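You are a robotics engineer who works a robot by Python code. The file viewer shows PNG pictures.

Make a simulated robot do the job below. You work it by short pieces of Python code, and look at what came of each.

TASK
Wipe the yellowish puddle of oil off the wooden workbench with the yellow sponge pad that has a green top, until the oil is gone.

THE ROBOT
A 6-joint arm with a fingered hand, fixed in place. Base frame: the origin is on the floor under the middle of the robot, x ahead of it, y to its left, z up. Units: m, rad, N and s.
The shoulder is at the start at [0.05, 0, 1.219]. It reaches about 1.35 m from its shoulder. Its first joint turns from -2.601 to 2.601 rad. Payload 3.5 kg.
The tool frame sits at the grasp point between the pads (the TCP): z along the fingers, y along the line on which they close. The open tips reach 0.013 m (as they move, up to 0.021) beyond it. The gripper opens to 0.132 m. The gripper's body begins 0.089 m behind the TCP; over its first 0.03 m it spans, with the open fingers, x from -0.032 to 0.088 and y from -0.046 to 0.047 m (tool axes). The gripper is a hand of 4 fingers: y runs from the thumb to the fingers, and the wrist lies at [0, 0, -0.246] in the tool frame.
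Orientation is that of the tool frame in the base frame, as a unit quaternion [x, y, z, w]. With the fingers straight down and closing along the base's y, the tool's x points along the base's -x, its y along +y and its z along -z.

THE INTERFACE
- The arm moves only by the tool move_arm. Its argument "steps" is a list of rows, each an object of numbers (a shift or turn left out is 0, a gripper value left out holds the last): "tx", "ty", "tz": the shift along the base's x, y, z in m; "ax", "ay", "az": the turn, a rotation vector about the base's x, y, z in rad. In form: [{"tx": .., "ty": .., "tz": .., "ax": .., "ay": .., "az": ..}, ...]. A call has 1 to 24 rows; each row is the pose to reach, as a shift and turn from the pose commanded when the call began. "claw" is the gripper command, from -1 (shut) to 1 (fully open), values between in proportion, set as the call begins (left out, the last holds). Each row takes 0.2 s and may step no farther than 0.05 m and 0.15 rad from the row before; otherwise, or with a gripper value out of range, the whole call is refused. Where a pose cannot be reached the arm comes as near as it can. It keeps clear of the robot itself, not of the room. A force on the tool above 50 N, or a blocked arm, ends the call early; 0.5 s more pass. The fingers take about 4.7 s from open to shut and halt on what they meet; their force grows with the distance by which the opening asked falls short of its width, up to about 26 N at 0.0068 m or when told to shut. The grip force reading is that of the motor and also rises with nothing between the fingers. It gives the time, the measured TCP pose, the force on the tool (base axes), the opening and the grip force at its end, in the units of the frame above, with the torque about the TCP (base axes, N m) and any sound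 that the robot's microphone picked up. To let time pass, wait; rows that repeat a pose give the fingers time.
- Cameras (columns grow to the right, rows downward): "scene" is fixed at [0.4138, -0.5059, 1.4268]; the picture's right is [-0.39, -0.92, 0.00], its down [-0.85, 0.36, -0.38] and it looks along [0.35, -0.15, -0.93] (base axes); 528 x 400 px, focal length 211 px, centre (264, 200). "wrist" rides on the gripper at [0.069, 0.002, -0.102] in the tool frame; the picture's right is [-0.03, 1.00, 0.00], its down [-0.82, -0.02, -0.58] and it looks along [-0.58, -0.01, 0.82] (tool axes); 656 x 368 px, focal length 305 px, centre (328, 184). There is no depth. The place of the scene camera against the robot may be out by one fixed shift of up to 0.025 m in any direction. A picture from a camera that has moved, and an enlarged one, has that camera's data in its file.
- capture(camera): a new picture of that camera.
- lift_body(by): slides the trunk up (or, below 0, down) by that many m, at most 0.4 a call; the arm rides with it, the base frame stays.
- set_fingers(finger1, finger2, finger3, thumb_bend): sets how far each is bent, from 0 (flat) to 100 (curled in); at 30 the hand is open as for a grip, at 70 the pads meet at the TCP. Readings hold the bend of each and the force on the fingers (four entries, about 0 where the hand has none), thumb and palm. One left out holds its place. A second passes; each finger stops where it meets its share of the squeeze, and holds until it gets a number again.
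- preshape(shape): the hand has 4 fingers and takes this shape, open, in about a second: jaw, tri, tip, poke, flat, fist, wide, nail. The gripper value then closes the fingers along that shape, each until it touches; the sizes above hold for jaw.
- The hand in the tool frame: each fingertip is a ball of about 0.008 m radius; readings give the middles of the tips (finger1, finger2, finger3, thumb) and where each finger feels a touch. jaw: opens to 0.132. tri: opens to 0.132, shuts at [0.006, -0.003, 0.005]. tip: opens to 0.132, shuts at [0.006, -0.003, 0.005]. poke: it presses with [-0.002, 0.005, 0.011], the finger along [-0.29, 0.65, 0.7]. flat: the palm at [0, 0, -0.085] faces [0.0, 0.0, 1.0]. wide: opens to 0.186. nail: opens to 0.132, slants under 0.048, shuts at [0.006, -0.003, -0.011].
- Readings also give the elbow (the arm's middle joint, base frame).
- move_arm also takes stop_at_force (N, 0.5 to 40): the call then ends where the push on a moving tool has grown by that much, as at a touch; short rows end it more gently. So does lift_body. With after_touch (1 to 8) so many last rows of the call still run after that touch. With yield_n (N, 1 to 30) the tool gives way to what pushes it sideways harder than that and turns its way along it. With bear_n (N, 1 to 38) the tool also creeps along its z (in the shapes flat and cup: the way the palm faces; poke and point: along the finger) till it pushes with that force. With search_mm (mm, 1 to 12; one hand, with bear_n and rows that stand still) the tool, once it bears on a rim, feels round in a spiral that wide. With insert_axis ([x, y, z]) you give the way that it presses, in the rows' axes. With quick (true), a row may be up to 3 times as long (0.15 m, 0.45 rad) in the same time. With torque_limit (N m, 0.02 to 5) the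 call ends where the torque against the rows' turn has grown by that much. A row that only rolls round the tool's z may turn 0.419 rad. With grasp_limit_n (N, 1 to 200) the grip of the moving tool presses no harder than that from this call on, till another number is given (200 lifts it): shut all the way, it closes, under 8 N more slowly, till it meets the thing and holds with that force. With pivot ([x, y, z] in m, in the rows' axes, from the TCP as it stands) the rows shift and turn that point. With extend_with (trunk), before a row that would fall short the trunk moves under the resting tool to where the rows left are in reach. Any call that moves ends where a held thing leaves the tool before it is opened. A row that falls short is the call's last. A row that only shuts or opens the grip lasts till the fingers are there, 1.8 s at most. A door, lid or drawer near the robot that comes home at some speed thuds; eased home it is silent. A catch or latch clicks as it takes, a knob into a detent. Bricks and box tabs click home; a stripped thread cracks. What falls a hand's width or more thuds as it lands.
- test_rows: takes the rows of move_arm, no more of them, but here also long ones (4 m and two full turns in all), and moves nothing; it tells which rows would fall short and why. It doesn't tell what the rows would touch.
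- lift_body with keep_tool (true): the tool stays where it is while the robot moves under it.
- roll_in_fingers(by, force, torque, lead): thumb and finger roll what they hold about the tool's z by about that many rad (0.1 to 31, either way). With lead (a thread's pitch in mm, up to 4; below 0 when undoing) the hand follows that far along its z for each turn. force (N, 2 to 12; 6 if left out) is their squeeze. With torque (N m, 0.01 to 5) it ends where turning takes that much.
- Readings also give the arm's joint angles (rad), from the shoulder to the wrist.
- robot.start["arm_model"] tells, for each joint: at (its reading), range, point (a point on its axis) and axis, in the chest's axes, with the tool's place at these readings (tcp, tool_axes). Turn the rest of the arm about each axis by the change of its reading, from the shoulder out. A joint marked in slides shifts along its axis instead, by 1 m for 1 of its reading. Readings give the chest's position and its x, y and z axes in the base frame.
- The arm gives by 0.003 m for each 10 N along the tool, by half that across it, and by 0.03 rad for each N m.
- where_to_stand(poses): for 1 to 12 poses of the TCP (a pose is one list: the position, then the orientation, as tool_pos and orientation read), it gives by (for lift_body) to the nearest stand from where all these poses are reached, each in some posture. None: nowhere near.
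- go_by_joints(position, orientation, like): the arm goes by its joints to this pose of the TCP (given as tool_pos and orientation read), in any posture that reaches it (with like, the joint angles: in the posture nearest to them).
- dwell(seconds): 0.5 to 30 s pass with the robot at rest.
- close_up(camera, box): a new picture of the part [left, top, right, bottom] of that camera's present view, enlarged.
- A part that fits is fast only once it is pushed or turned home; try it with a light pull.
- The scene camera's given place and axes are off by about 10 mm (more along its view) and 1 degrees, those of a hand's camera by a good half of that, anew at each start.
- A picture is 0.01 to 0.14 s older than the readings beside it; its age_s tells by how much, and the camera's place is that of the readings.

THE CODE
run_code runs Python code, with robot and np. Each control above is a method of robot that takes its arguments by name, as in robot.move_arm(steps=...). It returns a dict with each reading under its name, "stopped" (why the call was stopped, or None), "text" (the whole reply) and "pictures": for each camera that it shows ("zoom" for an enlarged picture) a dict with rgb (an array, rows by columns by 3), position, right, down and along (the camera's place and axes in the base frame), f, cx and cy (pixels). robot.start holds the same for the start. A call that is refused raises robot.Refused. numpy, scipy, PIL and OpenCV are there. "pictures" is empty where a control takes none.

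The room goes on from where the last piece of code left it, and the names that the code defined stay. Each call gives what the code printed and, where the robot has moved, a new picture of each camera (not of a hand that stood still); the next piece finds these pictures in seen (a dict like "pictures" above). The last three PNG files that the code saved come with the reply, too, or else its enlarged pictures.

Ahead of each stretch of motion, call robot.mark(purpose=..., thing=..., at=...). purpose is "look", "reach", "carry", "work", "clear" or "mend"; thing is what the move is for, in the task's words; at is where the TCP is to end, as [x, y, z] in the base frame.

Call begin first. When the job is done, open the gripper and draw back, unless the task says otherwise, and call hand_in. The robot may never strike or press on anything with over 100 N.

Request:
begin()

```text
The code runs in /workdir/runs/start0.
clock: 0.0
tool_pos: [0.9542, -0.1432, 0.9712]
orientation: [0.0, 1.0, 0.0, 0.0]
ft_force: [0.3, -0.2, 0.4]
torque: [0.0, 0.0, 0.0]
finger_gap: 0.1321
gripper_force: 0.0
shape: jaw
bend: [30.0, 30.0, 30.0, 30.0]
finger forces: [0.0, 0.0, 0.1, 0.1, 0.0, 0.0]
fingertips: [[0.0177, 0.0735, 0.0053], [-0.0177, 0.0745, 0.0059], [-0.018, -0.0733, 0.005], [0.0182, -0.0743, 0.0047]]
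joint angles: [0.157, 0.0, 0.194, 0.243, 0.0, -1.571, -1.728]
elbow: [0.853, -0.126, 1.2172]
trunk travel left (down, up): [-0.884, 0.086]
chest position: [0.0013, -0.0007, 1.2167]
chest axes: [[1.0, 0.0, 0.0], [0.0, 1.0, 0.0], [0.0, 0.0, 1.0]]
at 0 s; pictures: scene, wrist
```

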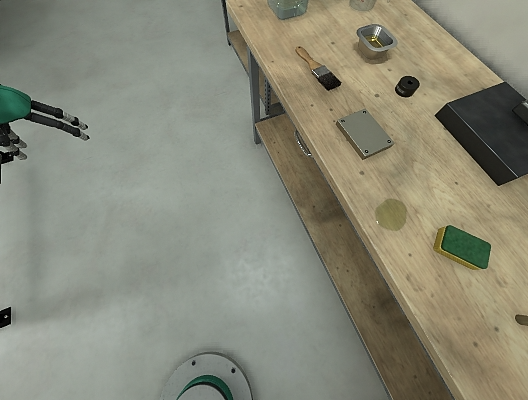

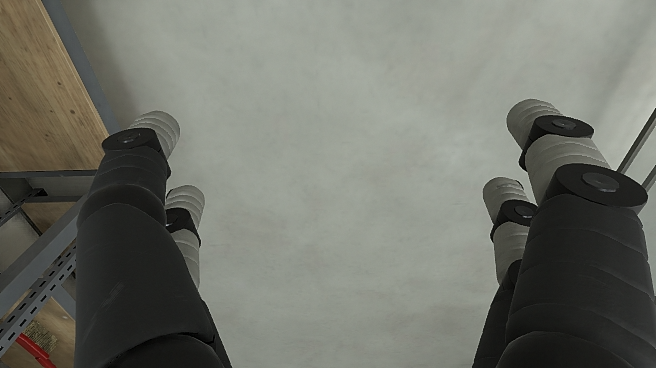

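```python
from PIL import Image
s=robot.start
print(s.keys())
print(s['arm_model'])
for k,p in s['pictures'].items():
    print(k,{a:b for a,b in p.items() if a!='rgb'})
r=robot.close_up(camera='scene',box=[360,180,510,290])
print(r['text'])
Image.fromarray(r['pictures']['zoom']['rgb']).save('z1.png')
print({a:b for a,b in r['pictures']['zoom'].items() if a!='rgb'})
z1=r['pictures']['zoom']
r=robot.close_up(camera='scene',box=[200,0,528,400])
Image.fromarray(r['pictures']['zoom']['rgb']).save('z2.png')
z2=r['pictures']['zoom']
```

```text
dict_keys(['stopped', 'text', 'clock', 'tool_pos', 'orientation', 'ft_force', 'torque', 'finger_gap', 'gripper_force', 'shape', 'bend', 'finger forces', 'fingertips', 'joint angles', 'elbow', 'trunk travel left (down, up)', 'chest position', 'chest axes', 'pictures', 'arm_model'])
{'at': [0.15778, 0.00017, 0.19286, 0.24243, -0.00017, -1.5708, -1.7284], 'range': [[-2.56563, 2.56563], [0.0, 0.0], [0.0, 0.31416], [0.0, 0.31416], [-2.86234, 2.86234], [-2.00713, 2.00713], [-3.00197, 3.00197]], 'point': [[0.05, 0.0, -0.11], [0.05, 0.0, 0.0], [0.5961, -0.0869, 0.0], [0.8552, -0.1281, 0.0], [0.8552, -0.1281, 0.0], [0.9539, -0.1438, 0.0], [0.9539, -0.1438, -0.065]], 'axis': [[0.0, 0.0, -1.0], [0.0, 0.0, 0.0], [0.9876, -0.1571, 0.0], [0.9876, -0.1571, 0.0], [0.9876, -0.1571, 0.0], [-0.1571, -0.9876, 0.0001], [0.0, -0.0001, -1.0]], 'slides': [False, False, True, True, False, False, False], 'tcp': [0.9539, -0.1438, -0.2463], 'tool_axes': [[-1.0, 0.0001, 0.0], [0.0001, 1.0, -0.0001], [0.0, -0.0001, -1.0]]}
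scene {'position': array([ 0.4138, -0.5059,  1.4268]), 'right': array([-0.3918, -0.92  ,  0.    ]), 'down': array([-0.8524,  0.363 , -0.3764]), 'along': array([ 0.3463, -0.1475, -0.9264]), 'f': 211.3, 'cx': 264.0, 'cy': 200.0, 'age_s': 0.028}
wrist {'position': array([ 0.8848, -0.1411,  1.074 ]), 'right': array([2.670e-02, 9.997e-01, 7.000e-04]), 'down': array([ 0.8165, -0.0223,  0.5769]), 'along': array([ 0.5767, -0.0149, -0.8168]), 'f': 305.4, 'cx': 328.0, 'cy': 184.0, 'age_s': 0.038}
3.52 times; it has an f, cx and cy of its own
{'position': array([ 0.4138, -0.5059,  1.4268]), 'right': array([-0.3918, -0.92  ,  0.    ]), 'down': array([-0.8524,  0.363 , -0.3764]), 'along': array([ 0.3463, -0.1475, -0.9264]), 'f': 743.9, 'cx': -337.9, 'cy': 76.8, 'age_s': 0.028}
at 0 s; pictures: z1.png, z2.png
```

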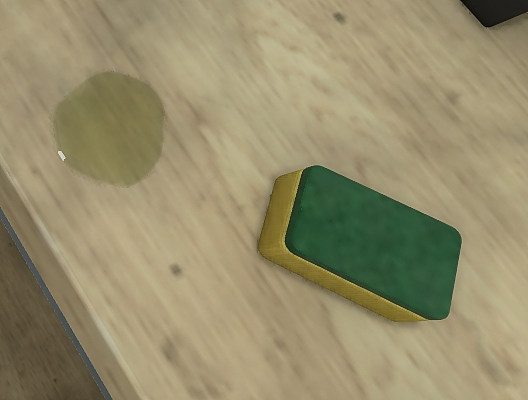

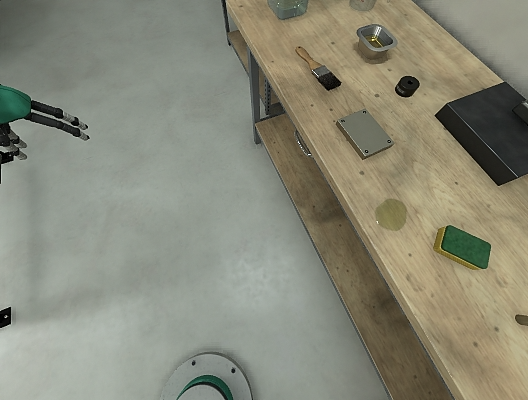

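```python
sc=s['pictures']['scene']; wr=s['pictures']['wrist']
def ray(p,u,v):
    d=np.array(p['along'])+np.array(p['right'])*(u-p['cx'])/p['f']+np.array(p['down'])*(v-p['cy'])/p['f']
    return np.array(p['position']),d/np.linalg.norm(d)
def onz(p,u,v,z):
    o,d=ray(p,u,v); return o+d*(z-o[2])/d[2]
def proj(p,X):
    d=np.array(X)-p['position']; 
    return np.array([p['cx']+p['f']*d@p['right']/(d@p['along']),p['cy']+p['f']*d@p['down']/(d@p['along'])])
np.set_printoptions(precision=4,suppress=True)
r=robot.close_up(camera='scene',box=[200,0,380,170]); z3=r['pictures']['zoom']; Image.fromarray(z3['rgb']).resize((1056,800),Image.LANCZOS).save('z3.png')
r=robot.close_up(camera='wrist',box=[0,0,330,368]); z4=r['pictures']['zoom']; Image.fromarray(z4['rgb']).resize((1312,736),Image.LANCZOS).save('z4.png')
for z in (0.7,0.75,0.8,0.85,0.9,0.95):
    print(z,'edge',onz(sc,226,0,z),onz(sc,455,399,z),'wr',onz(wr,42,0,z),onz(wr,108,135,z),'pud',onz(z1,110,128,z),'sponge',[onz(z1,*q,z+0.03) for q in [(306,162),(466,231),(447,325),(282,250)]])
```

```text
0.7 edge [ 1.9736 -0.921   0.7   ] [-0.0462 -0.8675  0.7   ] wr [ 0.904  -0.4421  0.7   ] [ 1.0601 -0.4418  0.7   ] pud [ 0.4533 -1.0222  0.7   ] sponge [array([ 0.3488, -1.1544,  0.73  ]), array([ 0.2377, -1.2457,  0.73  ]), array([ 0.181 , -1.1663,  0.73  ]), array([ 0.291, -1.076,  0.73 ])]
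0.75 edge [ 1.8663 -0.8925  0.75  ] [-0.0145 -0.8426  0.75  ] wr [ 0.9014 -0.4019  0.75  ] [ 1.0367 -0.4016  0.75  ] pud [ 0.4506 -0.9866  0.75  ] sponge [array([ 0.3535, -1.1078,  0.78  ]), array([ 0.2504, -1.1926,  0.78  ]), array([ 0.1977, -1.1189,  0.78  ]), array([ 0.2998, -1.0351,  0.78  ])]
0.8 edge [ 1.759  -0.8639  0.8   ] [ 0.0171 -0.8177  0.8   ] wr [ 0.8989 -0.3616  0.8   ] [ 1.0132 -0.3614  0.8   ] pud [ 0.4478 -0.9511  0.8   ] sponge [array([ 0.3581, -1.0613,  0.83  ]), array([ 0.263 , -1.1396,  0.83  ]), array([ 0.2144, -1.0716,  0.83  ]), array([ 0.3087, -0.9942,  0.83  ])]
0.85 edge [ 1.6517 -0.8353  0.85  ] [ 0.0488 -0.7929  0.85  ] wr [ 0.8963 -0.3214  0.85  ] [ 0.9898 -0.3212  0.85  ] pud [ 0.4451 -0.9156  0.85  ] sponge [array([ 0.3628, -1.0148,  0.88  ]), array([ 0.2756, -1.0865,  0.88  ]), array([ 0.2311, -1.0242,  0.88  ]), array([ 0.3175, -0.9533,  0.88  ])]
0.9 edge [ 1.5444 -0.8068  0.9   ] [ 0.0804 -0.768   0.9   ] wr [ 0.8937 -0.2811  0.9   ] [ 0.9664 -0.281   0.9   ] pud [ 0.4424 -0.8801  0.9   ] sponge [array([ 0.3674, -0.9682,  0.93  ]), array([ 0.2883, -1.0334,  0.93  ]), array([ 0.2478, -0.9768,  0.93  ]), array([ 0.3263, -0.9124,  0.93  ])]
0.95 edge [ 1.4371 -0.7782  0.95  ] [ 0.112  -0.7431  0.95  ] wr [ 0.8912 -0.2409  0.95  ] [ 0.9429 -0.2408  0.95  ] pud [ 0.4397 -0.8446  0.95  ] sponge [array([ 0.3721, -0.9217,  0.98  ]), array([ 0.3009, -0.9803,  0.98  ]), array([ 0.2645, -0.9294,  0.98  ]), array([ 0.3351, -0.8714,  0.98  ])]
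at 0 s; pictures: z3.png, z4.png
```

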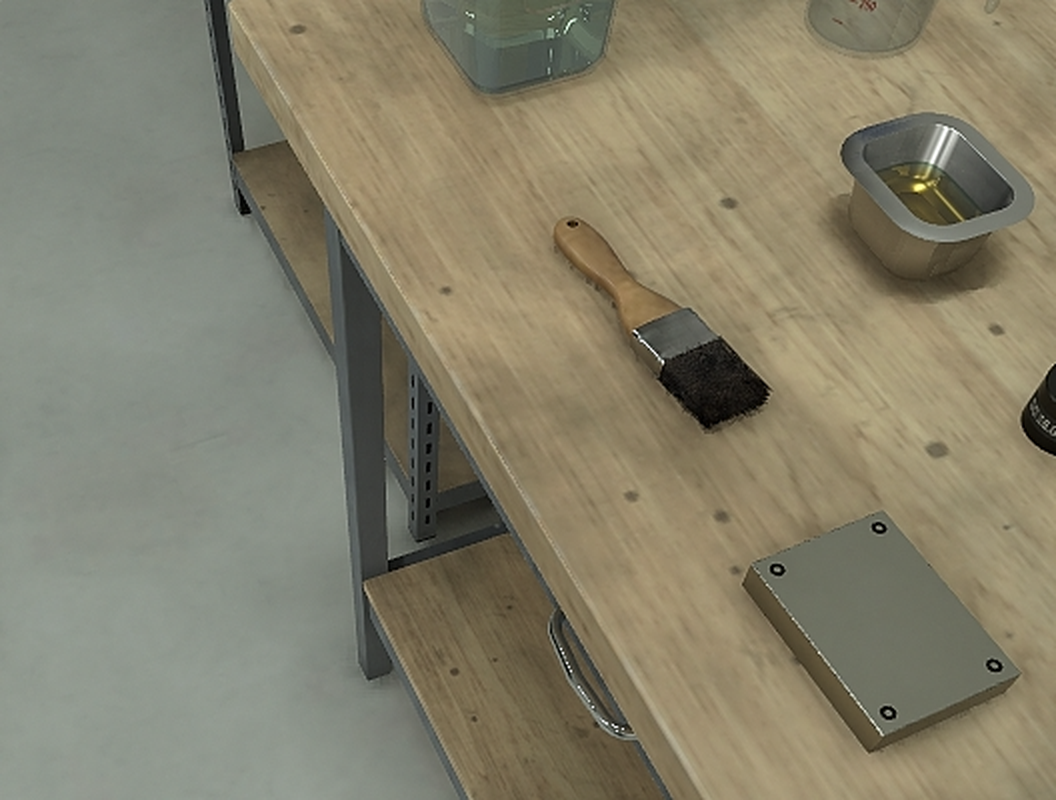

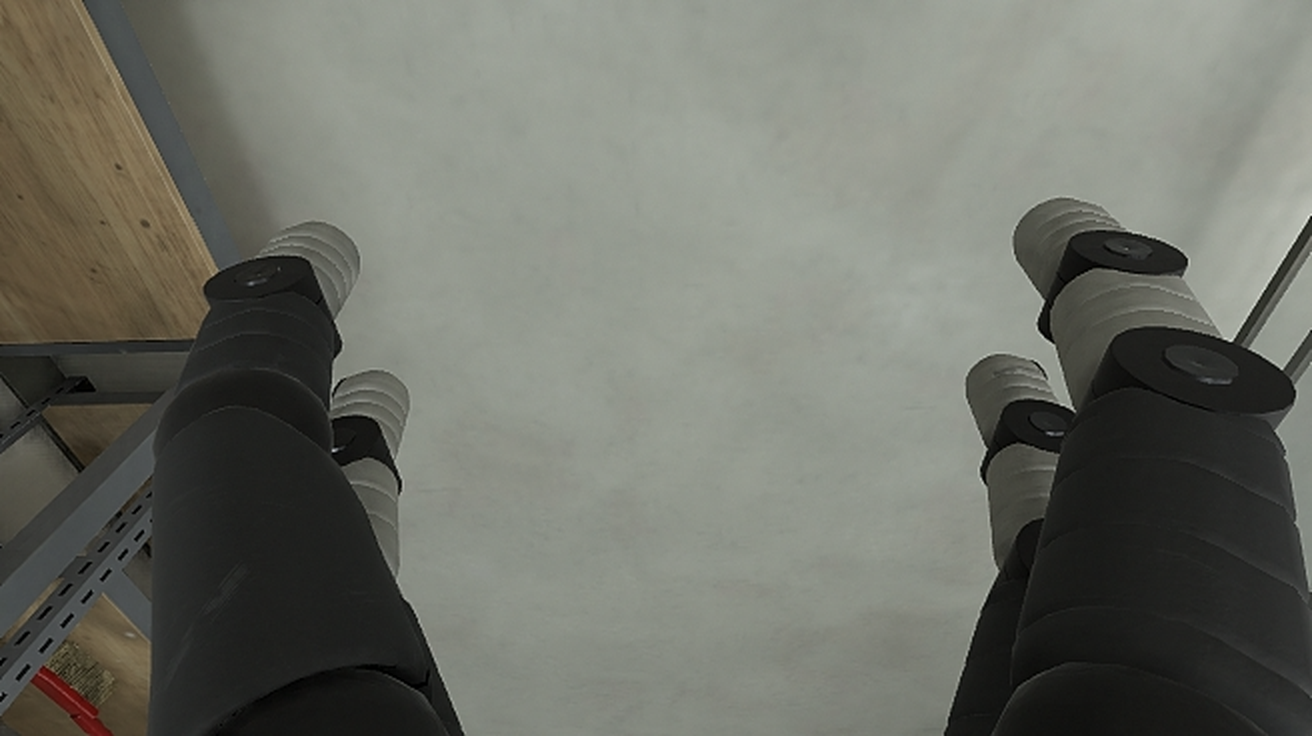

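```python
for q in [(358,672),(369,681),(392,673)]:
    print(onz(z3,q[0]/2,q[1]/2,0))
for y in (-0.78,-0.8,-0.82,-0.84,-0.86,-0.88):
    o,d=ray(z3,342/2,236/2); X=o+d*(y-o[1])/d[1]
    o,d=ray(z3,362/2,583/2); X2=o+d*(y-o[1])/d[1]
    o,d=ray(wr,42,0); X3=o+d*(y-o[1])/d[1]
    print(y,X,X2,X3)
print(robot.test_rows(steps=[dict(tz=0.08)])['text'])
print(robot.test_rows(steps=[dict(tz=-0.15)])['text'])
print(robot.test_rows(steps=[dict(tx=-0.65,ty=-0.85,tz=0.05)])['text'])
```

```text
[ 1.4447 -0.855   0.    ]
[ 1.4197 -0.8654  0.    ]
[ 1.4196 -0.9086  0.    ]
-0.78 [ 1.1867 -0.78    0.9044] [ 1.1863 -0.78    0.5156] [ 0.9255 -0.78    0.2802]
-0.8 [ 1.2431 -0.8     0.8663] [ 1.2426 -0.8     0.4491] [ 0.9268 -0.8     0.2553]
-0.82 [ 1.2994 -0.82    0.8282] [ 1.299  -0.82    0.3827] [ 0.9281 -0.82    0.2305]
-0.84 [ 1.3558 -0.84    0.79  ] [ 1.3554 -0.84    0.3162] [ 0.9293 -0.84    0.2056]
-0.86 [ 1.4122 -0.86    0.7519] [ 1.4117 -0.86    0.2497] [ 0.9306 -0.86    0.1808]
-0.88 [ 1.4686 -0.88    0.7138] [ 1.4681 -0.88    0.1832] [ 0.9319 -0.88    0.1559]
would fall short: row 1 (row 1: the arm can't take that pose from this posture; short by 0.081 m and 0.0 rad; no clear posture reaches the last pose from here; with extend_with the robot looks for a place from which the rows are in reach)
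fingertips at the last pose, as now bent (base frame): [[0.936, -0.07, 1.048], [0.972, -0.07, 1.048], [0.972, -0.218, 1.048], [0.936, -0.218, 1.048]]
would fall short: row 1 (row 1: the arm can't take that pose from this posture; short by 0.149 m and 0.0 rad; the last pose is in reach with the trunk moved by -0.15 m; with extend_with the robot looks for a place from which the rows are in reach)
fingertips at the last pose, as now bent (base frame): [[0.936, -0.07, 0.818], [0.972, -0.07, 0.818], [0.972, -0.218, 0.818], [0.936, -0.218, 0.818]]
would fall short: row 1 (row 1: the arm can't take that pose from this posture; short by 1.035 m and 0.0 rad; the last pose is in reach with the trunk moved by 0.05 m; with extend_with the robot looks for a place from which the rows are in reach)
fingertips at the last pose, as now bent (base frame): [[0.286, -0.92, 1.018], [0.322, -0.92, 1.018], [0.322, -1.068, 1.018], [0.286, -1.068, 1.018]]
at 0 s; pictures: scene, wrist
```

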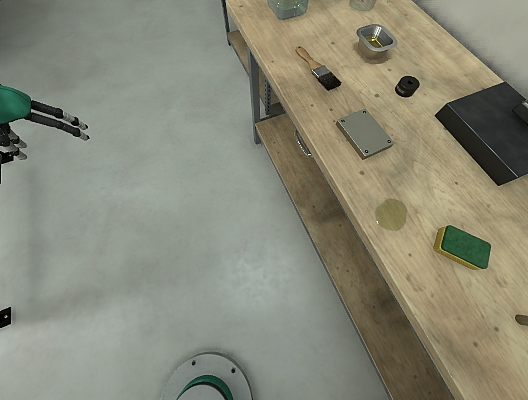

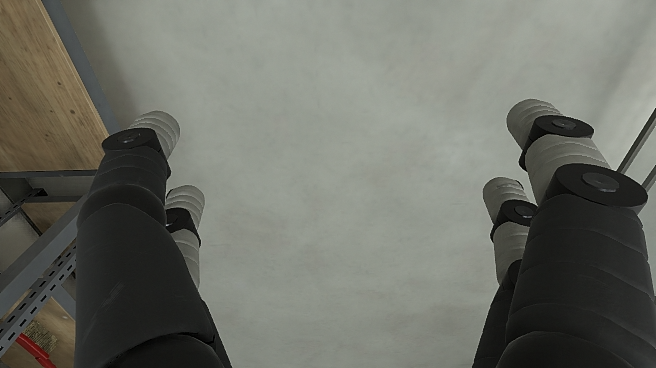

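```python
from scipy.spatial.transform import Rotation as Rot
for tz in (-0.005,-0.015,-0.03,-0.05,0.02):
    print(tz,robot.test_rows(steps=[dict(tz=tz)])['text'].split('\n')[0])
p0=np.array(s['tool_pos'])
sh=np.array([0.05,0])
def polar(p): d=np.array(p[:2])-sh; return np.hypot(*d),np.arctan2(d[1],d[0])
def arc_rows(pa,pb,dyaw,n):
    ra,aa=polar(pa); rb,ab=polar(pb)
    w=np.ones(n); w[0]=w[-1]=0.4; w[1]=w[-2]=0.8
    ts=np.cumsum(w)/w.sum()
    rows=[]
    for t in ts:
        r_=ra+(rb-ra)*t; a=aa+(ab-aa)*t
        rows.append(dict(tx=float(sh[0]+r_*np.cos(a)-pa[0]),ty=float(r_*np.sin(a)-pa[1]),tz=float((pb[2]-pa[2])*t),az=float(dyaw*t)))
    return rows
pm=np.array([0.50,-0.88,p0[2]])
rows=arc_rows(p0,pm,-1.95,22)
A=np.array([[r_['tx'],r_['ty'],r_['az']] for r_ in rows]); print(np.linalg.norm(np.diff(A[:,:2],axis=0),axis=1).max(),np.abs(np.diff(A[:,2])).max())
print(robot.test_rows(steps=rows)['text'])
r=robot.close_up(camera='scene',box=[420,214,508,280]); z5=r['pictures']['zoom']; Image.fromarray(z5['rgb']).resize((1056,800),Image.LANCZOS).save('z5.png')
r=robot.close_up(camera='scene',box=[348,181,436,247]); z6=r['pictures']['zoom']; Image.fromarray(z6['rgb']).resize((1056,800),Image.LANCZOS).save('z6.png')
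r=robot.close_up(camera='scene',box=[300,60,528,340]); z7=r['pictures']['zoom']; Image.fromarray(z7['rgb']).resize((1056,800),Image.LANCZOS).save('z7.png')
```

```text
-0.005 would fall short: row 1 (row 1: the arm can't take that pose from this posture; short by 0.005 m and 0.0 rad; no clear posture reaches the last pose from here; with extend_with the robot looks for a place from which the rows are in reach)
-0.015 would fall short: row 1 (row 1: the arm can't take that pose from this posture; short by 0.015 m and 0.0 rad; no clear posture reaches the last pose from here; with extend_with the robot looks for a place from which the rows are in reach)
-0.03 would fall short: row 1 (row 1: the arm can't take that pose from this posture; short by 0.029 m and 0.0 rad; no clear posture reaches the last pose from here; with extend_with the robot looks for a place from which the rows are in reach)
-0.05 would fall short: row 1 (row 1: the arm can't take that pose from this posture; short by 0.049 m and 0.0 rad; the last pose is in reach with the trunk moved by -0.05 m; with extend_with the robot looks for a place from which the rows are in reach)
0.02 would fall short: row 1 (row 1: the arm can't take that pose from this posture; short by 0.02 m and 0.0 rad; no clear posture reaches the last pose from here; with extend_with the robot looks for a place from which the rows are in reach)
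0.0454494786448518 0.09558823529411775
would fall short: row 14, 16, 17, 18, 19, 21 (row 14: the arm can't take that pose from this posture; short by 0.012 m and 0.017 rad; another posture of the arm reaches the last pose; with extend_with the robot looks for a place from which the rows are in reach)
fingertips at the last pose, as now bent (base frame): [[0.575, -0.891, 0.968], [0.562, -0.925, 0.968], [0.424, -0.87, 0.968], [0.438, -0.836, 0.968]]
at 0 s; pictures: scene, wrist, z5.png, z6.png, z7.png
```

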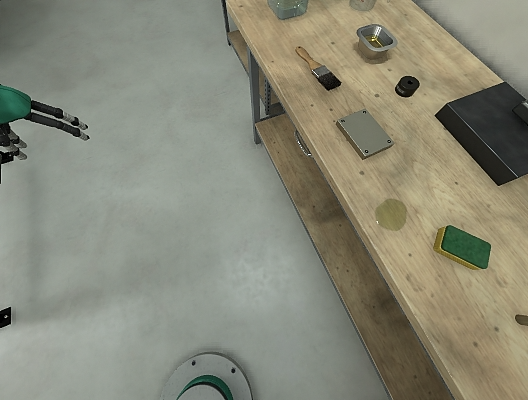

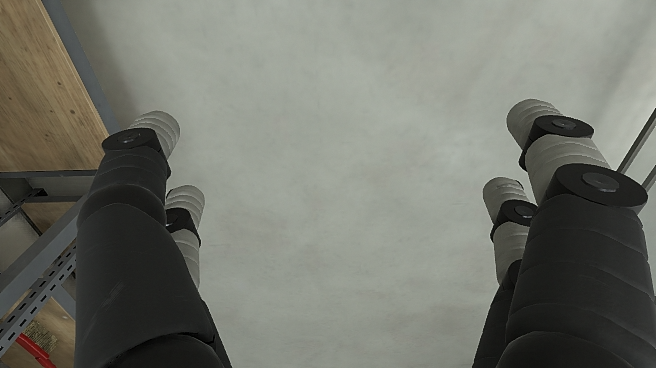

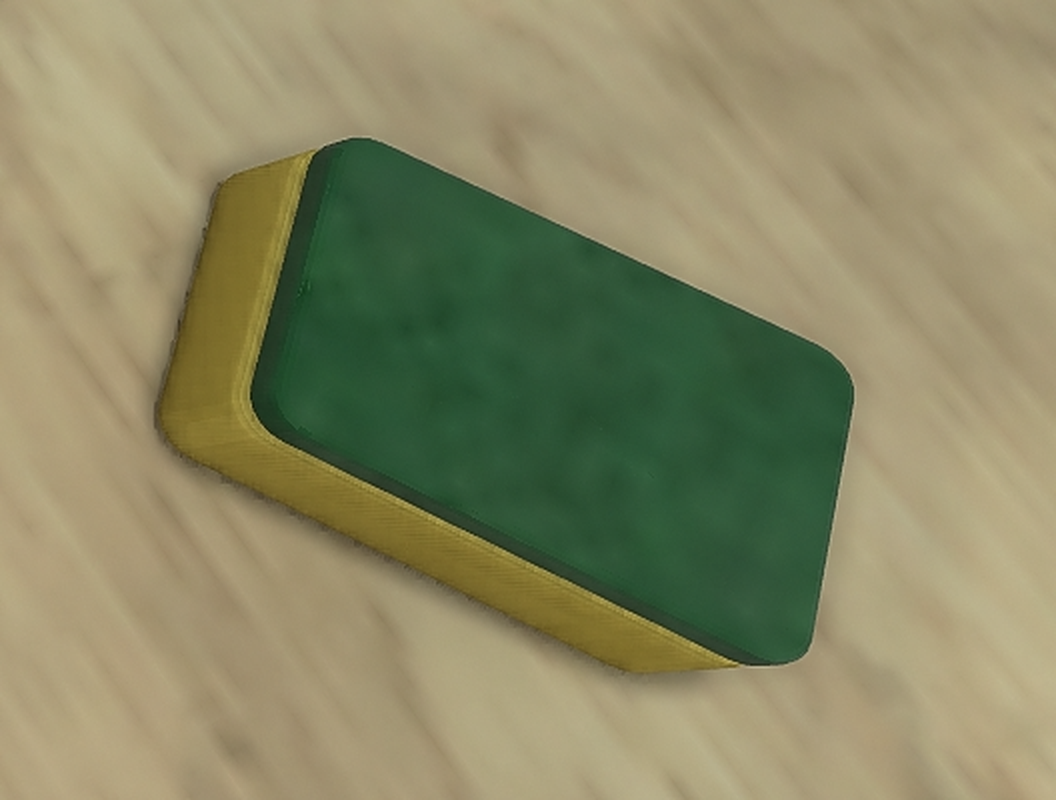

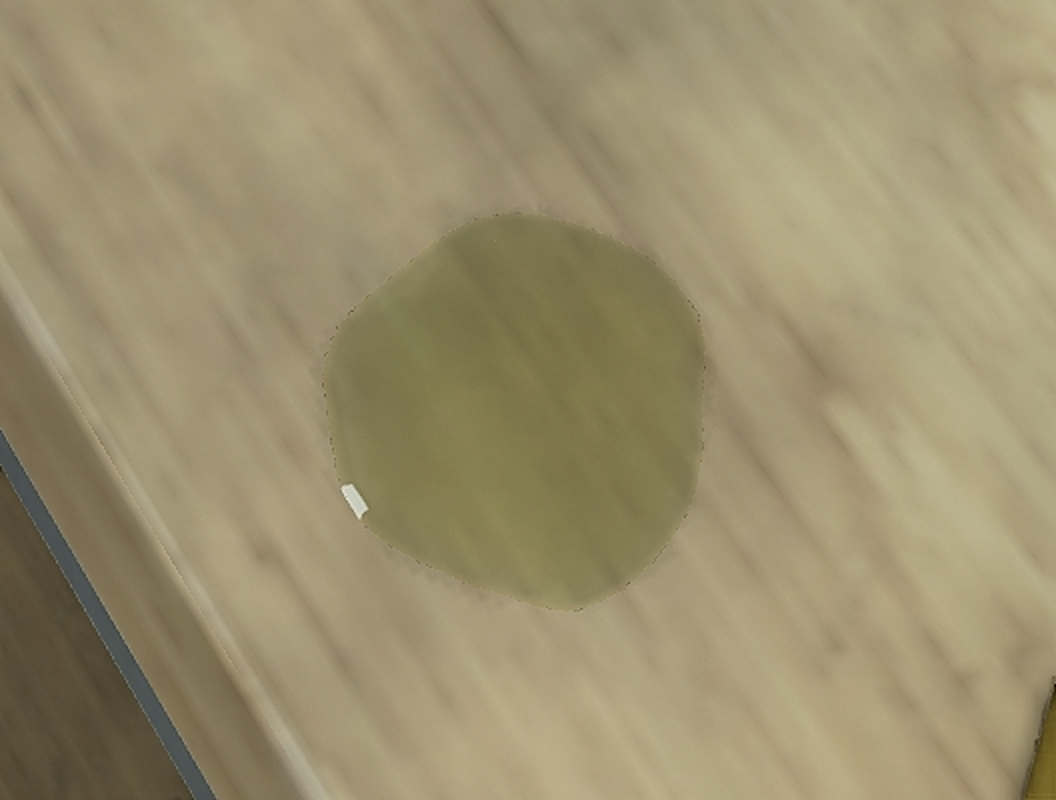

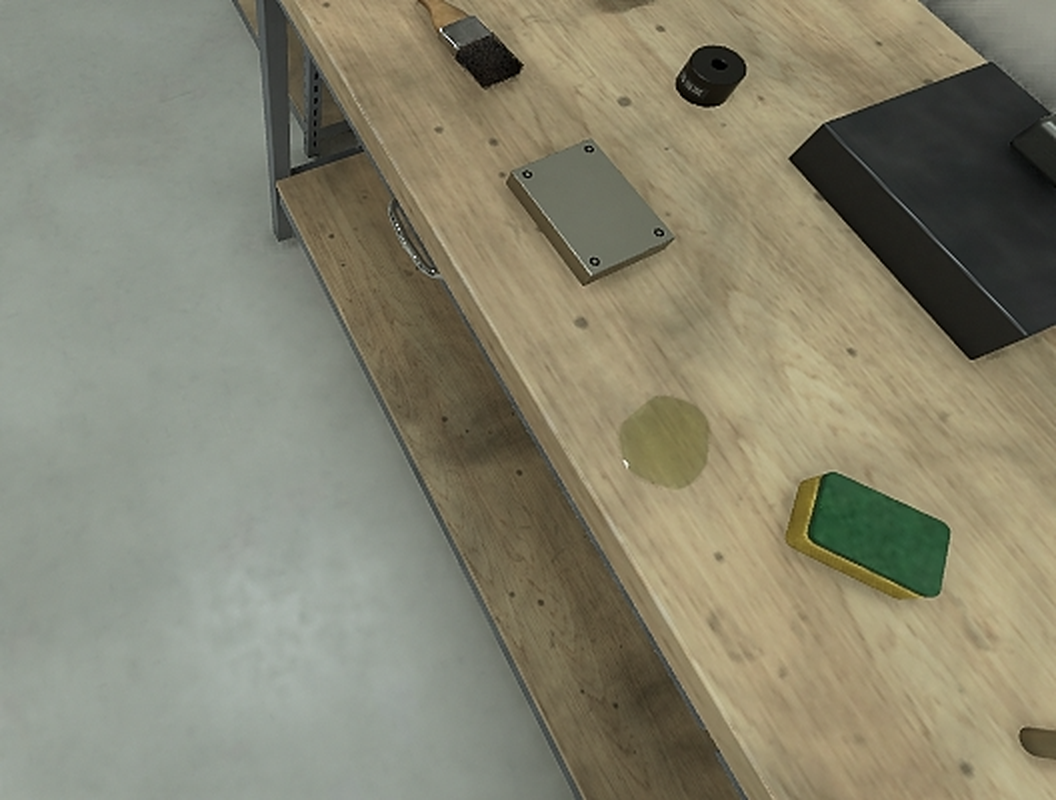

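```python
for pm_,yaw,n in [((0.50,-0.88),-1.95,24),((0.50,-0.88),-0.94,22),((0.50,-0.88),-1.5,22),((0.46,-0.82),-1.95,22),((0.46,-0.82),-0.95,22),((0.45,-0.9),-2.0,24),((0.5,-0.9),-2.2,24)]:
    rows=arc_rows(p0,np.array([*pm_,p0[2]]),yaw,n)
    print(pm_,yaw,n,robot.test_rows(steps=rows)['text'].split('\n')[0])
```

```text
(0.5, -0.88) -1.95 24 would fall short: row 16, 17, 18, 19, 21 (row 16: the arm can't take that pose from this posture; short by 0.039 m and 0.087 rad; another posture of the arm reaches the last pose; with extend_with the robot looks for a place from which the rows are in reach)
(0.5, -0.88) -0.94 22 would fall short: row 14, 16, 17, 18, 19, 21 (row 14: the arm can't take that pose from this posture; short by 0.012 m and 0.017 rad; another posture of the arm reaches the last pose; with extend_with the robot looks for a place from which the rows are in reach)
(0.5, -0.88) -1.5 22 would fall short: row 14, 16, 17, 18, 19, 21 (row 14: the arm can't take that pose from this posture; short by 0.012 m and 0.017 rad; another posture of the arm reaches the last pose; with extend_with the robot looks for a place from which the rows are in reach)
(0.46, -0.82) -1.95 22 would fall short: row 14, 16, 17, 18, 19, 21 (row 14: the arm can't take that pose from this posture; short by 0.012 m and 0.017 rad; another posture of the arm reaches the last pose; with extend_with the robot looks for a place from which the rows are in reach)
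(0.46, -0.82) -0.95 22 would fall short: row 14, 16, 17, 18, 19, 21 (row 14: the arm can't take that pose from this posture; short by 0.012 m and 0.017 rad; another posture of the arm reaches the last pose; with extend_with the robot looks for a place from which the rows are in reach)
(0.45, -0.9) -2.0 24 would fall short: row 14, 16, 17, 18, 19, 21 (row 14: the arm can't take that pose from this posture; short by 0.012 m and 0.017 rad; another posture of the arm reaches the last pose; with extend_with the robot looks for a place from which the rows are in reach)
(0.5, -0.9) -2.2 24 would fall short: row 14, 16, 17, 18, 19, 21 (row 14: the arm can't take that pose from this posture; short by 0.011 m and 0.017 rad; another posture of the arm reaches the last pose; with extend_with the robot looks for a place from which the rows are in reach)
at 0 s; pictures: scene, wrist
```

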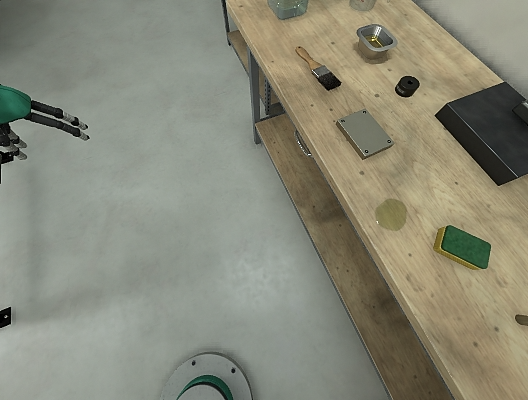

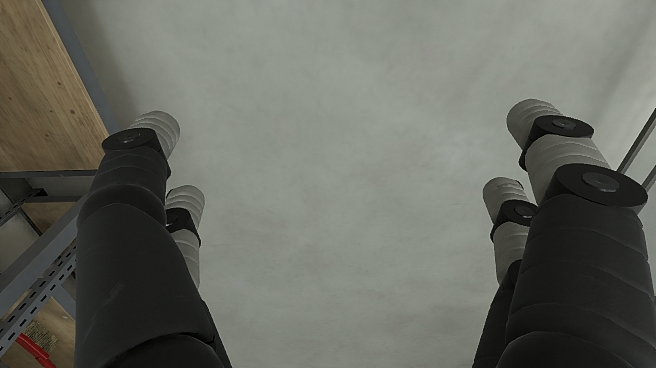

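```python
def quat(yaw): return (Rot.from_rotvec([0,0,yaw])*Rot.from_quat([0,1,0,0])).as_quat()
r0,a0=polar(p0)
for a in np.arange(-0.6,-1.5,-0.06):
    p=np.array([0.05+1.0*np.cos(a),1.0*np.sin(a),p0[2]])
    t=robot.test_rows(steps=[dict(tx=float(p[0]-p0[0]),ty=float(p[1]-p0[1]),az=float(a-a0))])['text'].split('\n')[0]
    w=robot.where_to_stand(poses=[[*map(float,p),*map(float,quat(a-a0))]])['text']
    print(round(a,2),t[:200],'|',w[:150])
```

```text
-0.6 every row is in reach | by: 0.0
-0.66 every row is in reach | by: 0.0
-0.72 every row is in reach | by: 0.0
-0.78 every row is in reach | by: 0.0
-0.84 every row is in reach | by: 0.0
-0.9 would fall short: row 1 (row 1: the arm can't take that pose from this posture; short by 0.014 m and 0.017 rad; another posture of the arm reaches the last pose; with extend_with the robot looks for a | by: 0.0
-0.96 would fall short: row 1 (row 1: the arm can't take that pose from this posture; short by 0.107 m and 0.122 rad; another posture of the arm reaches the last pose; with extend_with the robot looks for a | by: 0.0
-1.02 would fall short: row 1 (row 1: the arm can't take that pose from this posture; short by 0.155 m and 0.175 rad; another posture of the arm reaches the last pose; with extend_with the robot looks for a | by: 0.0
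-1.08 would fall short: row 1 (row 1: the arm can't take that pose from this posture; short by 0.203 m and 0.227 rad; another posture of the arm reaches the last pose; with extend_with the robot looks for a | by: 0.0
-1.14 would fall short: row 1 (row 1: the arm can't take that pose from this posture; short by 0.251 m and 0.279 rad; another posture of the arm reaches the last pose; with extend_with the robot looks for a | by: 0.0
-1.2 would fall short: row 1 (row 1: the arm can't take that pose from this posture; short by 0.3 m and 0.332 rad; another posture of the arm reaches the last pose; with extend_with the robot looks for a p | by: 0.0
-1.26 would fall short: row 1 (row 1: the arm can't take that pose from this posture; short by 0.348 m and 0.384 rad; another posture of the arm reaches the last pose; with extend_with the robot looks for a | by: 0.0
-1.32 would fall short: row 1 (row 1: the arm can't take that pose from this posture; short by 0.396 m and 0.436 rad; another posture of the arm reaches the last pose; with extend_with the robot looks for a | by: 0.0
-1.38 would fall short: row 1 (row 1: the arm can't take that pose from this posture; short by 0.444 m and 0.489 rad; another posture of the arm reaches the last pose; with extend_with the robot looks for a | by: 0.0
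-1.44 would fall short: row 1 (row 1: the arm can't take that pose from this posture; short by 0.463 m and 0.524 rad; another posture of the arm reaches the last pose; with extend_with the robot looks for a | by: 0.0
-1.5 would fall short: row 1 (row 1: the arm can't take that pose from this posture; short by 0.51 m and 0.576 rad; another posture of the arm reaches the last pose; with extend_with the robot looks for a  | by: 0.0
at 0 s; pictures: scene, wrist
```

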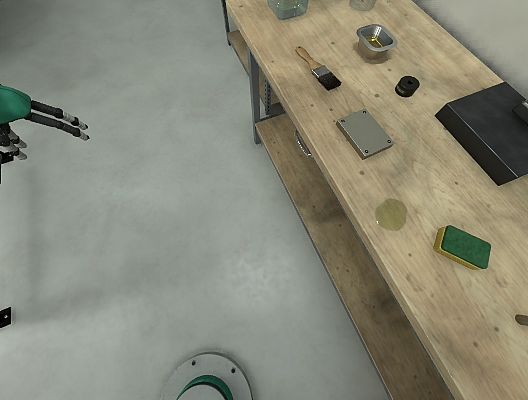

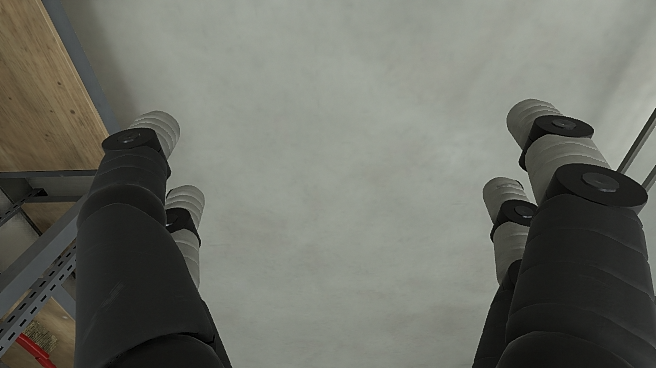

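```python
def prow(a,r_=1.0,yaw=None):
    p=np.array([0.05+r_*np.cos(a),r_*np.sin(a),p0[2]])
    return dict(tx=float(p[0]-p0[0]),ty=float(p[1]-p0[1]),az=float(a-a0 if yaw is None else yaw))
for st in (0.01,0.02,0.03,0.045):
    rows=[prow(-0.7-st*i) for i in range(24)]
    print(st,robot.test_rows(steps=rows)['text'].split('\n')[0])
rows=[prow(-0.7),prow(-1.1)]+[prow(-1.1)]*10
print(robot.test_rows(steps=rows)['text'].split('\n')[0])
rows=[prow(-0.4),prow(-0.7),prow(-1.0),prow(-1.3)]
print(robot.test_rows(steps=rows))
```

```text
0.01 every row is in reach
0.02 every row is in reach
0.03 would fall short: row 6, 7, 8, 15, 16, 17 (row 6: the arm can't take that pose from this posture; short by 0.019 m and 0.017 rad; another posture of the arm reaches the last pose; with extend_with the robot looks for a place from which the rows are in reach)
0.045 would fall short: row 4, 6, 7, 8, 9, 11, 15, 16, 17, 20 (row 4: the arm can't take that pose from this posture; short by 0.012 m and 0.017 rad; another posture of the arm reaches the last pose; with extend_with the robot looks for a place from which the rows are in reach)
would fall short: row 2 (row 2: the arm can't take that pose from this posture; short by 0.261 m and 0.262 rad; another posture of the arm reaches the last pose; with extend_with the robot looks for a place from which the rows are in reach)
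{'stopped': None, 'text': "would fall short: row 3, 4 (row 3: the arm can't take that pose from this posture; short by 0.163 m and 0.175 rad; another posture of the arm reaches the last pose; with extend_with the robot looks for a place from which the rows are in reach)\nfingertips at the last pose, as now bent (base frame): [[0.377, -0.917, 0.968], [0.392, -0.95, 0.968], [0.257, -1.011, 0.968], [0.242, -0.979, 0.968]]", 'would fall short': "row 3, 4 (row 3: the arm can't take that pose from this posture; short by 0.163 m and 0.175 rad; another posture of the arm reaches the last pose; with extend_with the robot looks for a place from which the rows are in reach)", 'fingertips at the last pose, as now bent (base frame)': [[0.377, -0.917, 0.968], [0.392, -0.95, 0.968], [0.257, -1.011, 0.968], [0.242, -0.979, 0.968]], 'pictures': {}}
at 0 s; pictures: scene, wrist
```

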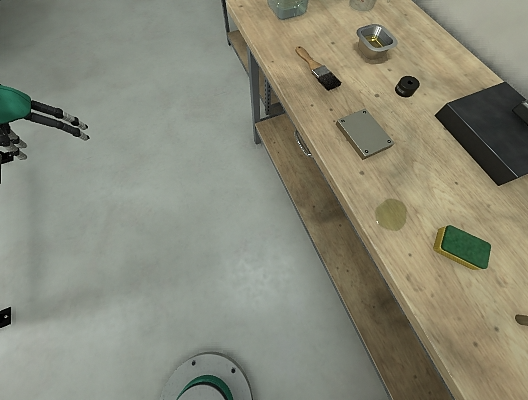

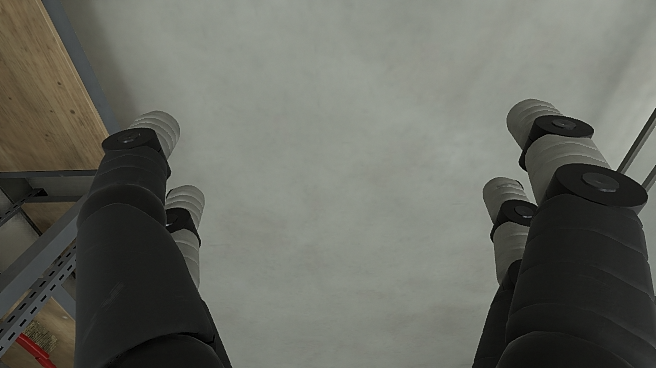

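```python
def line_ang(p,a,b,z,k=2):
    A=onz(p,a[0]/k,a[1]/k,z);B=onz(p,b[0]/k,b[1]/k,z);d=B-A
    return A,B,np.degrees(np.arctan2(d[1],d[0]))
for z in (0.865,):
    print(line_ang(z5,(385,143),(822,347),z))
    print(line_ang(z5,(305,432),(760,652),z))
    print(line_ang(z5,(854,400),(810,645),z))
    print(line_ang(z5,(335,160),(278,390),z))
    print(onz(z5,565/2,395/2,z))
pud=[(515,212),(650,255),(703,320),(697,480),(650,570),(575,610),(460,580),(365,520),(325,380),(345,320),(450,235)]
print(np.array([onz(z6,u/2,v/2,0.83) for u,v in pud]))
```

```text
(array([ 0.3528, -1.039 ,  0.865 ]), array([ 0.2783, -1.0954,  0.865 ]), np.float64(-142.85356008610637))
(array([ 0.3084, -0.9775,  0.865 ]), array([ 0.2343, -1.0345,  0.865 ]), np.float64(-142.45294317282054))
(array([ 0.2667, -1.0931,  0.865 ]), array([ 0.2313, -1.0453,  0.865 ]), np.float64(126.56204087270005))
(array([ 0.3541, -1.0258,  0.865 ]), array([ 0.318 , -0.9783,  0.865 ]), np.float64(127.28965461349847))
[ 0.2924 -1.0355  0.865 ]
[[ 0.4899 -0.9602  0.83  ]
 [ 0.4667 -0.9845  0.83  ]
 [ 0.4471 -0.9859  0.83  ]
 [ 0.4135 -0.9585  0.83  ]
 [ 0.3995 -0.9341  0.83  ]
 [ 0.3984 -0.9115  0.83  ]
 [ 0.4153 -0.8905  0.83  ]
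 [ 0.4368 -0.8781  0.83  ]
 [ 0.4708 -0.8897  0.83  ]
 [ 0.4822 -0.9034  0.83  ]
 [ 0.4911 -0.9412  0.83  ]]
at 0 s; pictures: none, as the robot has not moved
```

```python
yaw=-2.492
pl=np.array([0.355,-0.988,p0[2]])
rl,al=polar(pl)
ext=0.194+0.243+rl-r0
like=[float(-al),0,float(ext/2),float(ext/2),0,-1.571,float(-1.571-yaw+al)]
print(like)
robot.mark(purpose='reach',thing='yellow sponge pad with a green top',at=[0.292,-1.035,0.85])
r=robot.go_by_joints(position=[float(x) for x in pl],orientation=[float(x) for x in quat(yaw)],like=like)
print(r['text'])
```

```text
[1.2713730496244215, 0, 0.277768536610483, 0.277768536610483, 0, -1.571, -0.3503730496244215]
clock: 4.5
tool_pos: [0.3548, -0.9875, 0.9725]
orientation: [0.948, 0.319, 0.001, -0.002]
ft_force: [0.4, 0.5, 0.6]
torque: [0.02, 0.04, 0.02]
finger_gap: 0.1321
gripper_force: 0.1
shape: jaw
bend: [30.0, 30.0, 30.0, 30.0]
finger forces: [0.0, 0.0, 0.0, 0.0, 0.0, 0.0]
fingertips: [[0.0177, 0.0735, 0.0053], [-0.0177, 0.0745, 0.0059], [-0.018, -0.0733, 0.005], [0.0182, -0.0743, 0.0047]]
joint angles: [1.272, 0.0, 0.258, 0.295, 0.003, -1.574, -0.351]
elbow: [0.3228, -0.8943, 1.2205]
trunk travel left (down, up): [-0.884, 0.086]
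chest position: [0.0012, -0.0006, 1.2167]
chest axes: [[1.0, 0.0, 0.0001], [0.0, 1.0, -0.0001], [-0.0001, 0.0001, 1.0]]
at 5 s; pictures: scene, wrist
```

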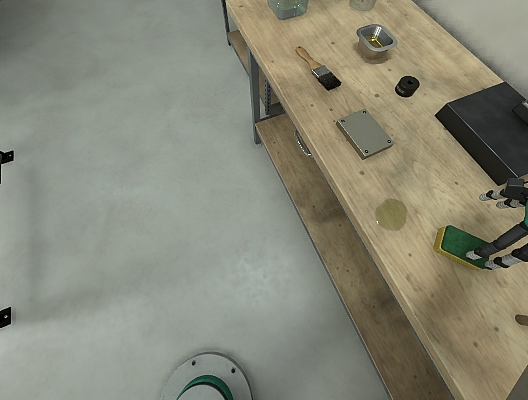

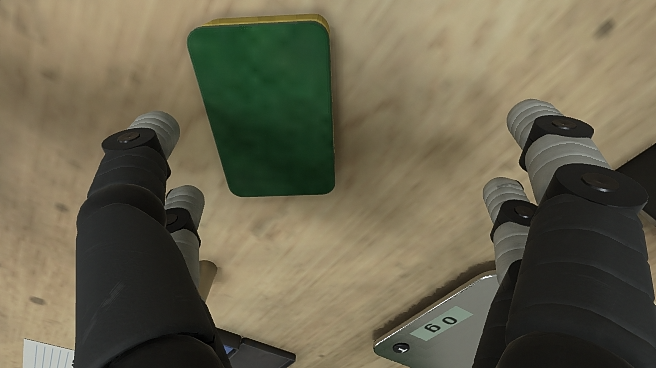

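```python
r1=r
w1=seen['wrist']; s1=seen['scene']
r=robot.close_up(camera='scene',box=[410,180,528,280]); z8=r['pictures']['zoom']
from PIL import ImageDraw
im=Image.fromarray(z8['rgb']).resize((1056,800),Image.LANCZOS); d=ImageDraw.Draw(im)
R=Rot.from_quat(r1['orientation'])
tips1=[np.array(r1['tool_pos'])+R.apply(t) for t in r1['fingertips']]
for t in tips1:
    u,v=proj(z8,t)*2; d.ellipse([u-4,v-4,u+4,v+4],outline='red'); print(u,v)
im.save('a.png')
r=robot.close_up(camera='wrist',box=[80,0,460,213]); z9=r['pictures']['zoom']; Image.fromarray(z9['rgb']).resize((1312,736),Image.LANCZOS).save('b.png')
im=Image.fromarray(w1['rgb']).resize((1312,736),Image.LANCZOS); d=ImageDraw.Draw(im)
for t in tips1:
    u,v=proj(w1,t)*2; d.ellipse([u-4,v-4,u+4,v+4],outline='red'); print(u,v)
im.save('c.png')
```

```text
578.855358671899 97.1683596420494
703.2604945498526 149.84529567731443
622.6236248130826 595.3721998900357
481.5960794384914 530.1319525963985
1045.85508827548 258.3426216590711
995.0480464953491 402.4675836023977
339.2140126482357 420.0475487360414
272.0485644592913 276.4709470965812
at 5 s; pictures: a.png, b.png, c.png
```

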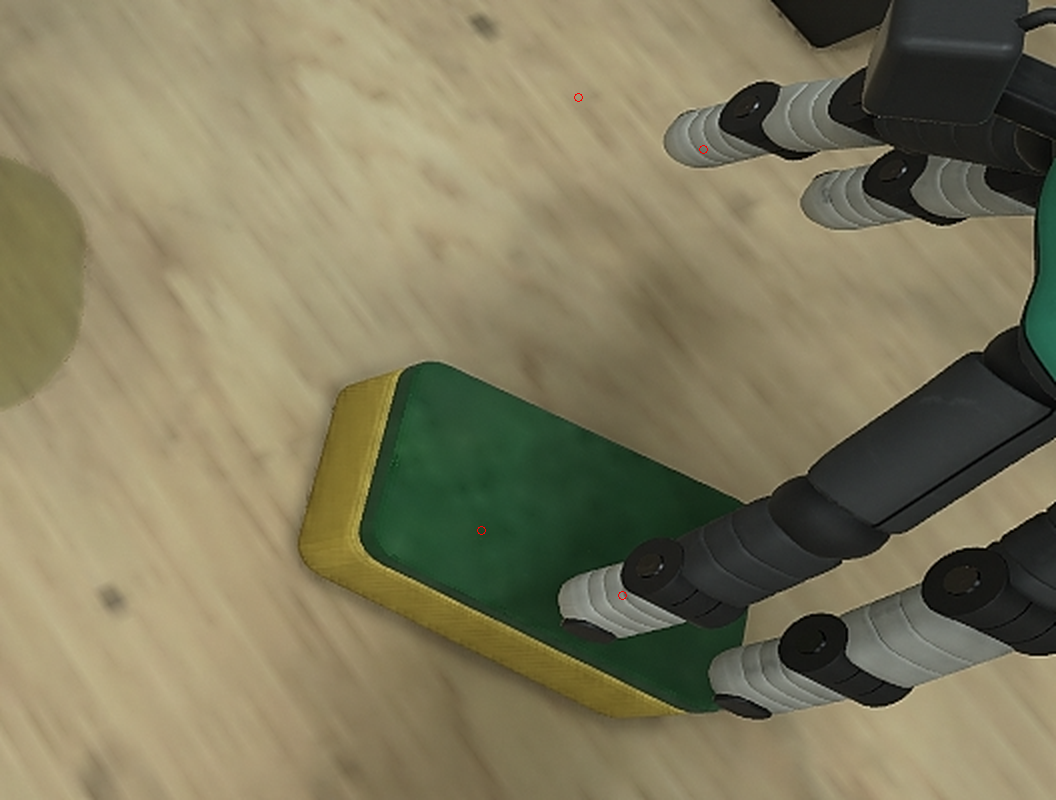

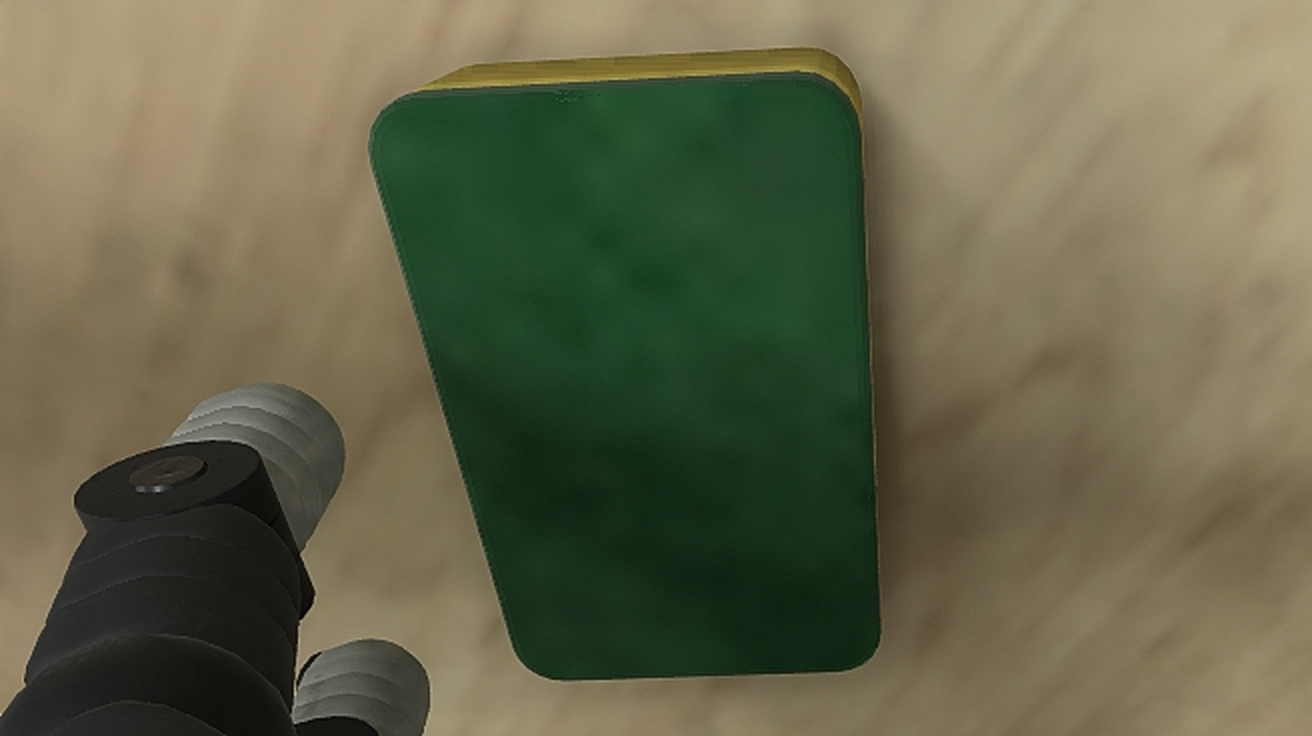

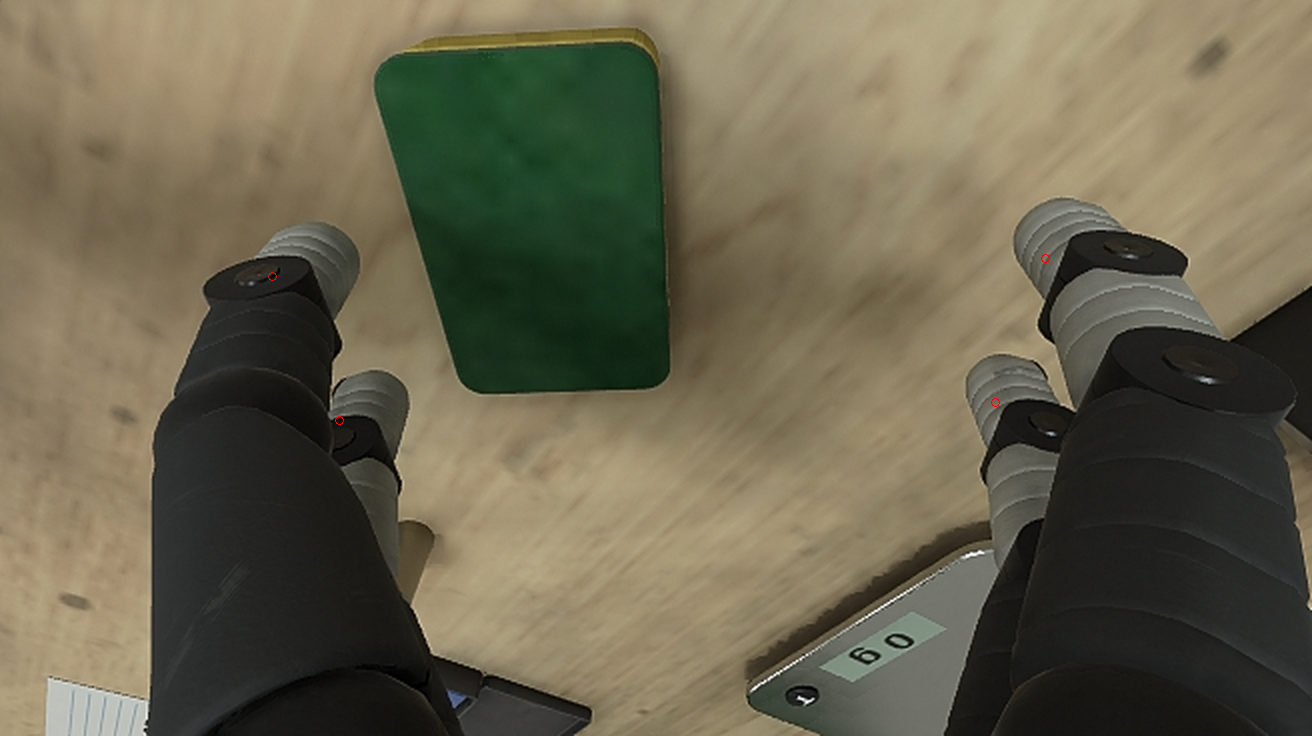

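```python
im=Image.fromarray(sc['rgb']).crop((0,95,110,175)).resize((1100,800),Image.BICUBIC); d=ImageDraw.Draw(im)
R0=Rot.from_quat(s['orientation'])
tips0=[np.array(s['tool_pos'])+R0.apply(t) for t in s['fingertips']]
for t in tips0:
    u,v=(proj(sc,t)-[0,95])*10; d.ellipse([u-4,v-4,u+4,v+4],outline='red'); print(u,v)
im.save('a.png')
for q in [(1209,57),(97,150),(123,414),(74,602),(520,455)]:
    print(q,onz(w1,q[0]/2,q[1]/2,0.83))
for q in [(851,351),(718,556),(711,640),(742,657),(966,768),(879,721)]:
    print(q,onz(z7,q[0]/2,q[1]/2,0.83))
r=robot.close_up(camera='scene',box=[396,240,528,340]); z10=r['pictures']['zoom']; Image.fromarray(z10['rgb']).resize((1056,800),Image.LANCZOS).save('b.png')
```

```text
284.28125107203755 607.9810278049306
281.74682942697586 505.6719199280454
864.9928227373778 327.01849957687017
881.691135431567 424.477880767908
(1209, 57) [ 0.4981 -1.1275  0.83  ]
(97, 150) [ 0.2281 -0.8078  0.83  ]
(123, 414) [ 0.0869 -0.8394  0.83  ]
(74, 602) [-0.1116 -0.8413  0.83  ]
(520, 455) [ 0.1814 -1.0196  0.83  ]
(851, 351) [ 0.4532 -1.1813  0.83  ]
(718, 556) [ 0.3298 -0.9069  0.83  ]
(711, 640) [ 0.2707 -0.8535  0.83  ]
(742, 657) [ 0.2478 -0.8704  0.83  ]
(966, 768) [ 0.1018 -0.9904  0.83  ]
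(879, 721) [ 0.1588 -0.9477  0.83  ]
at 5 s; pictures: a.png, b.png
```

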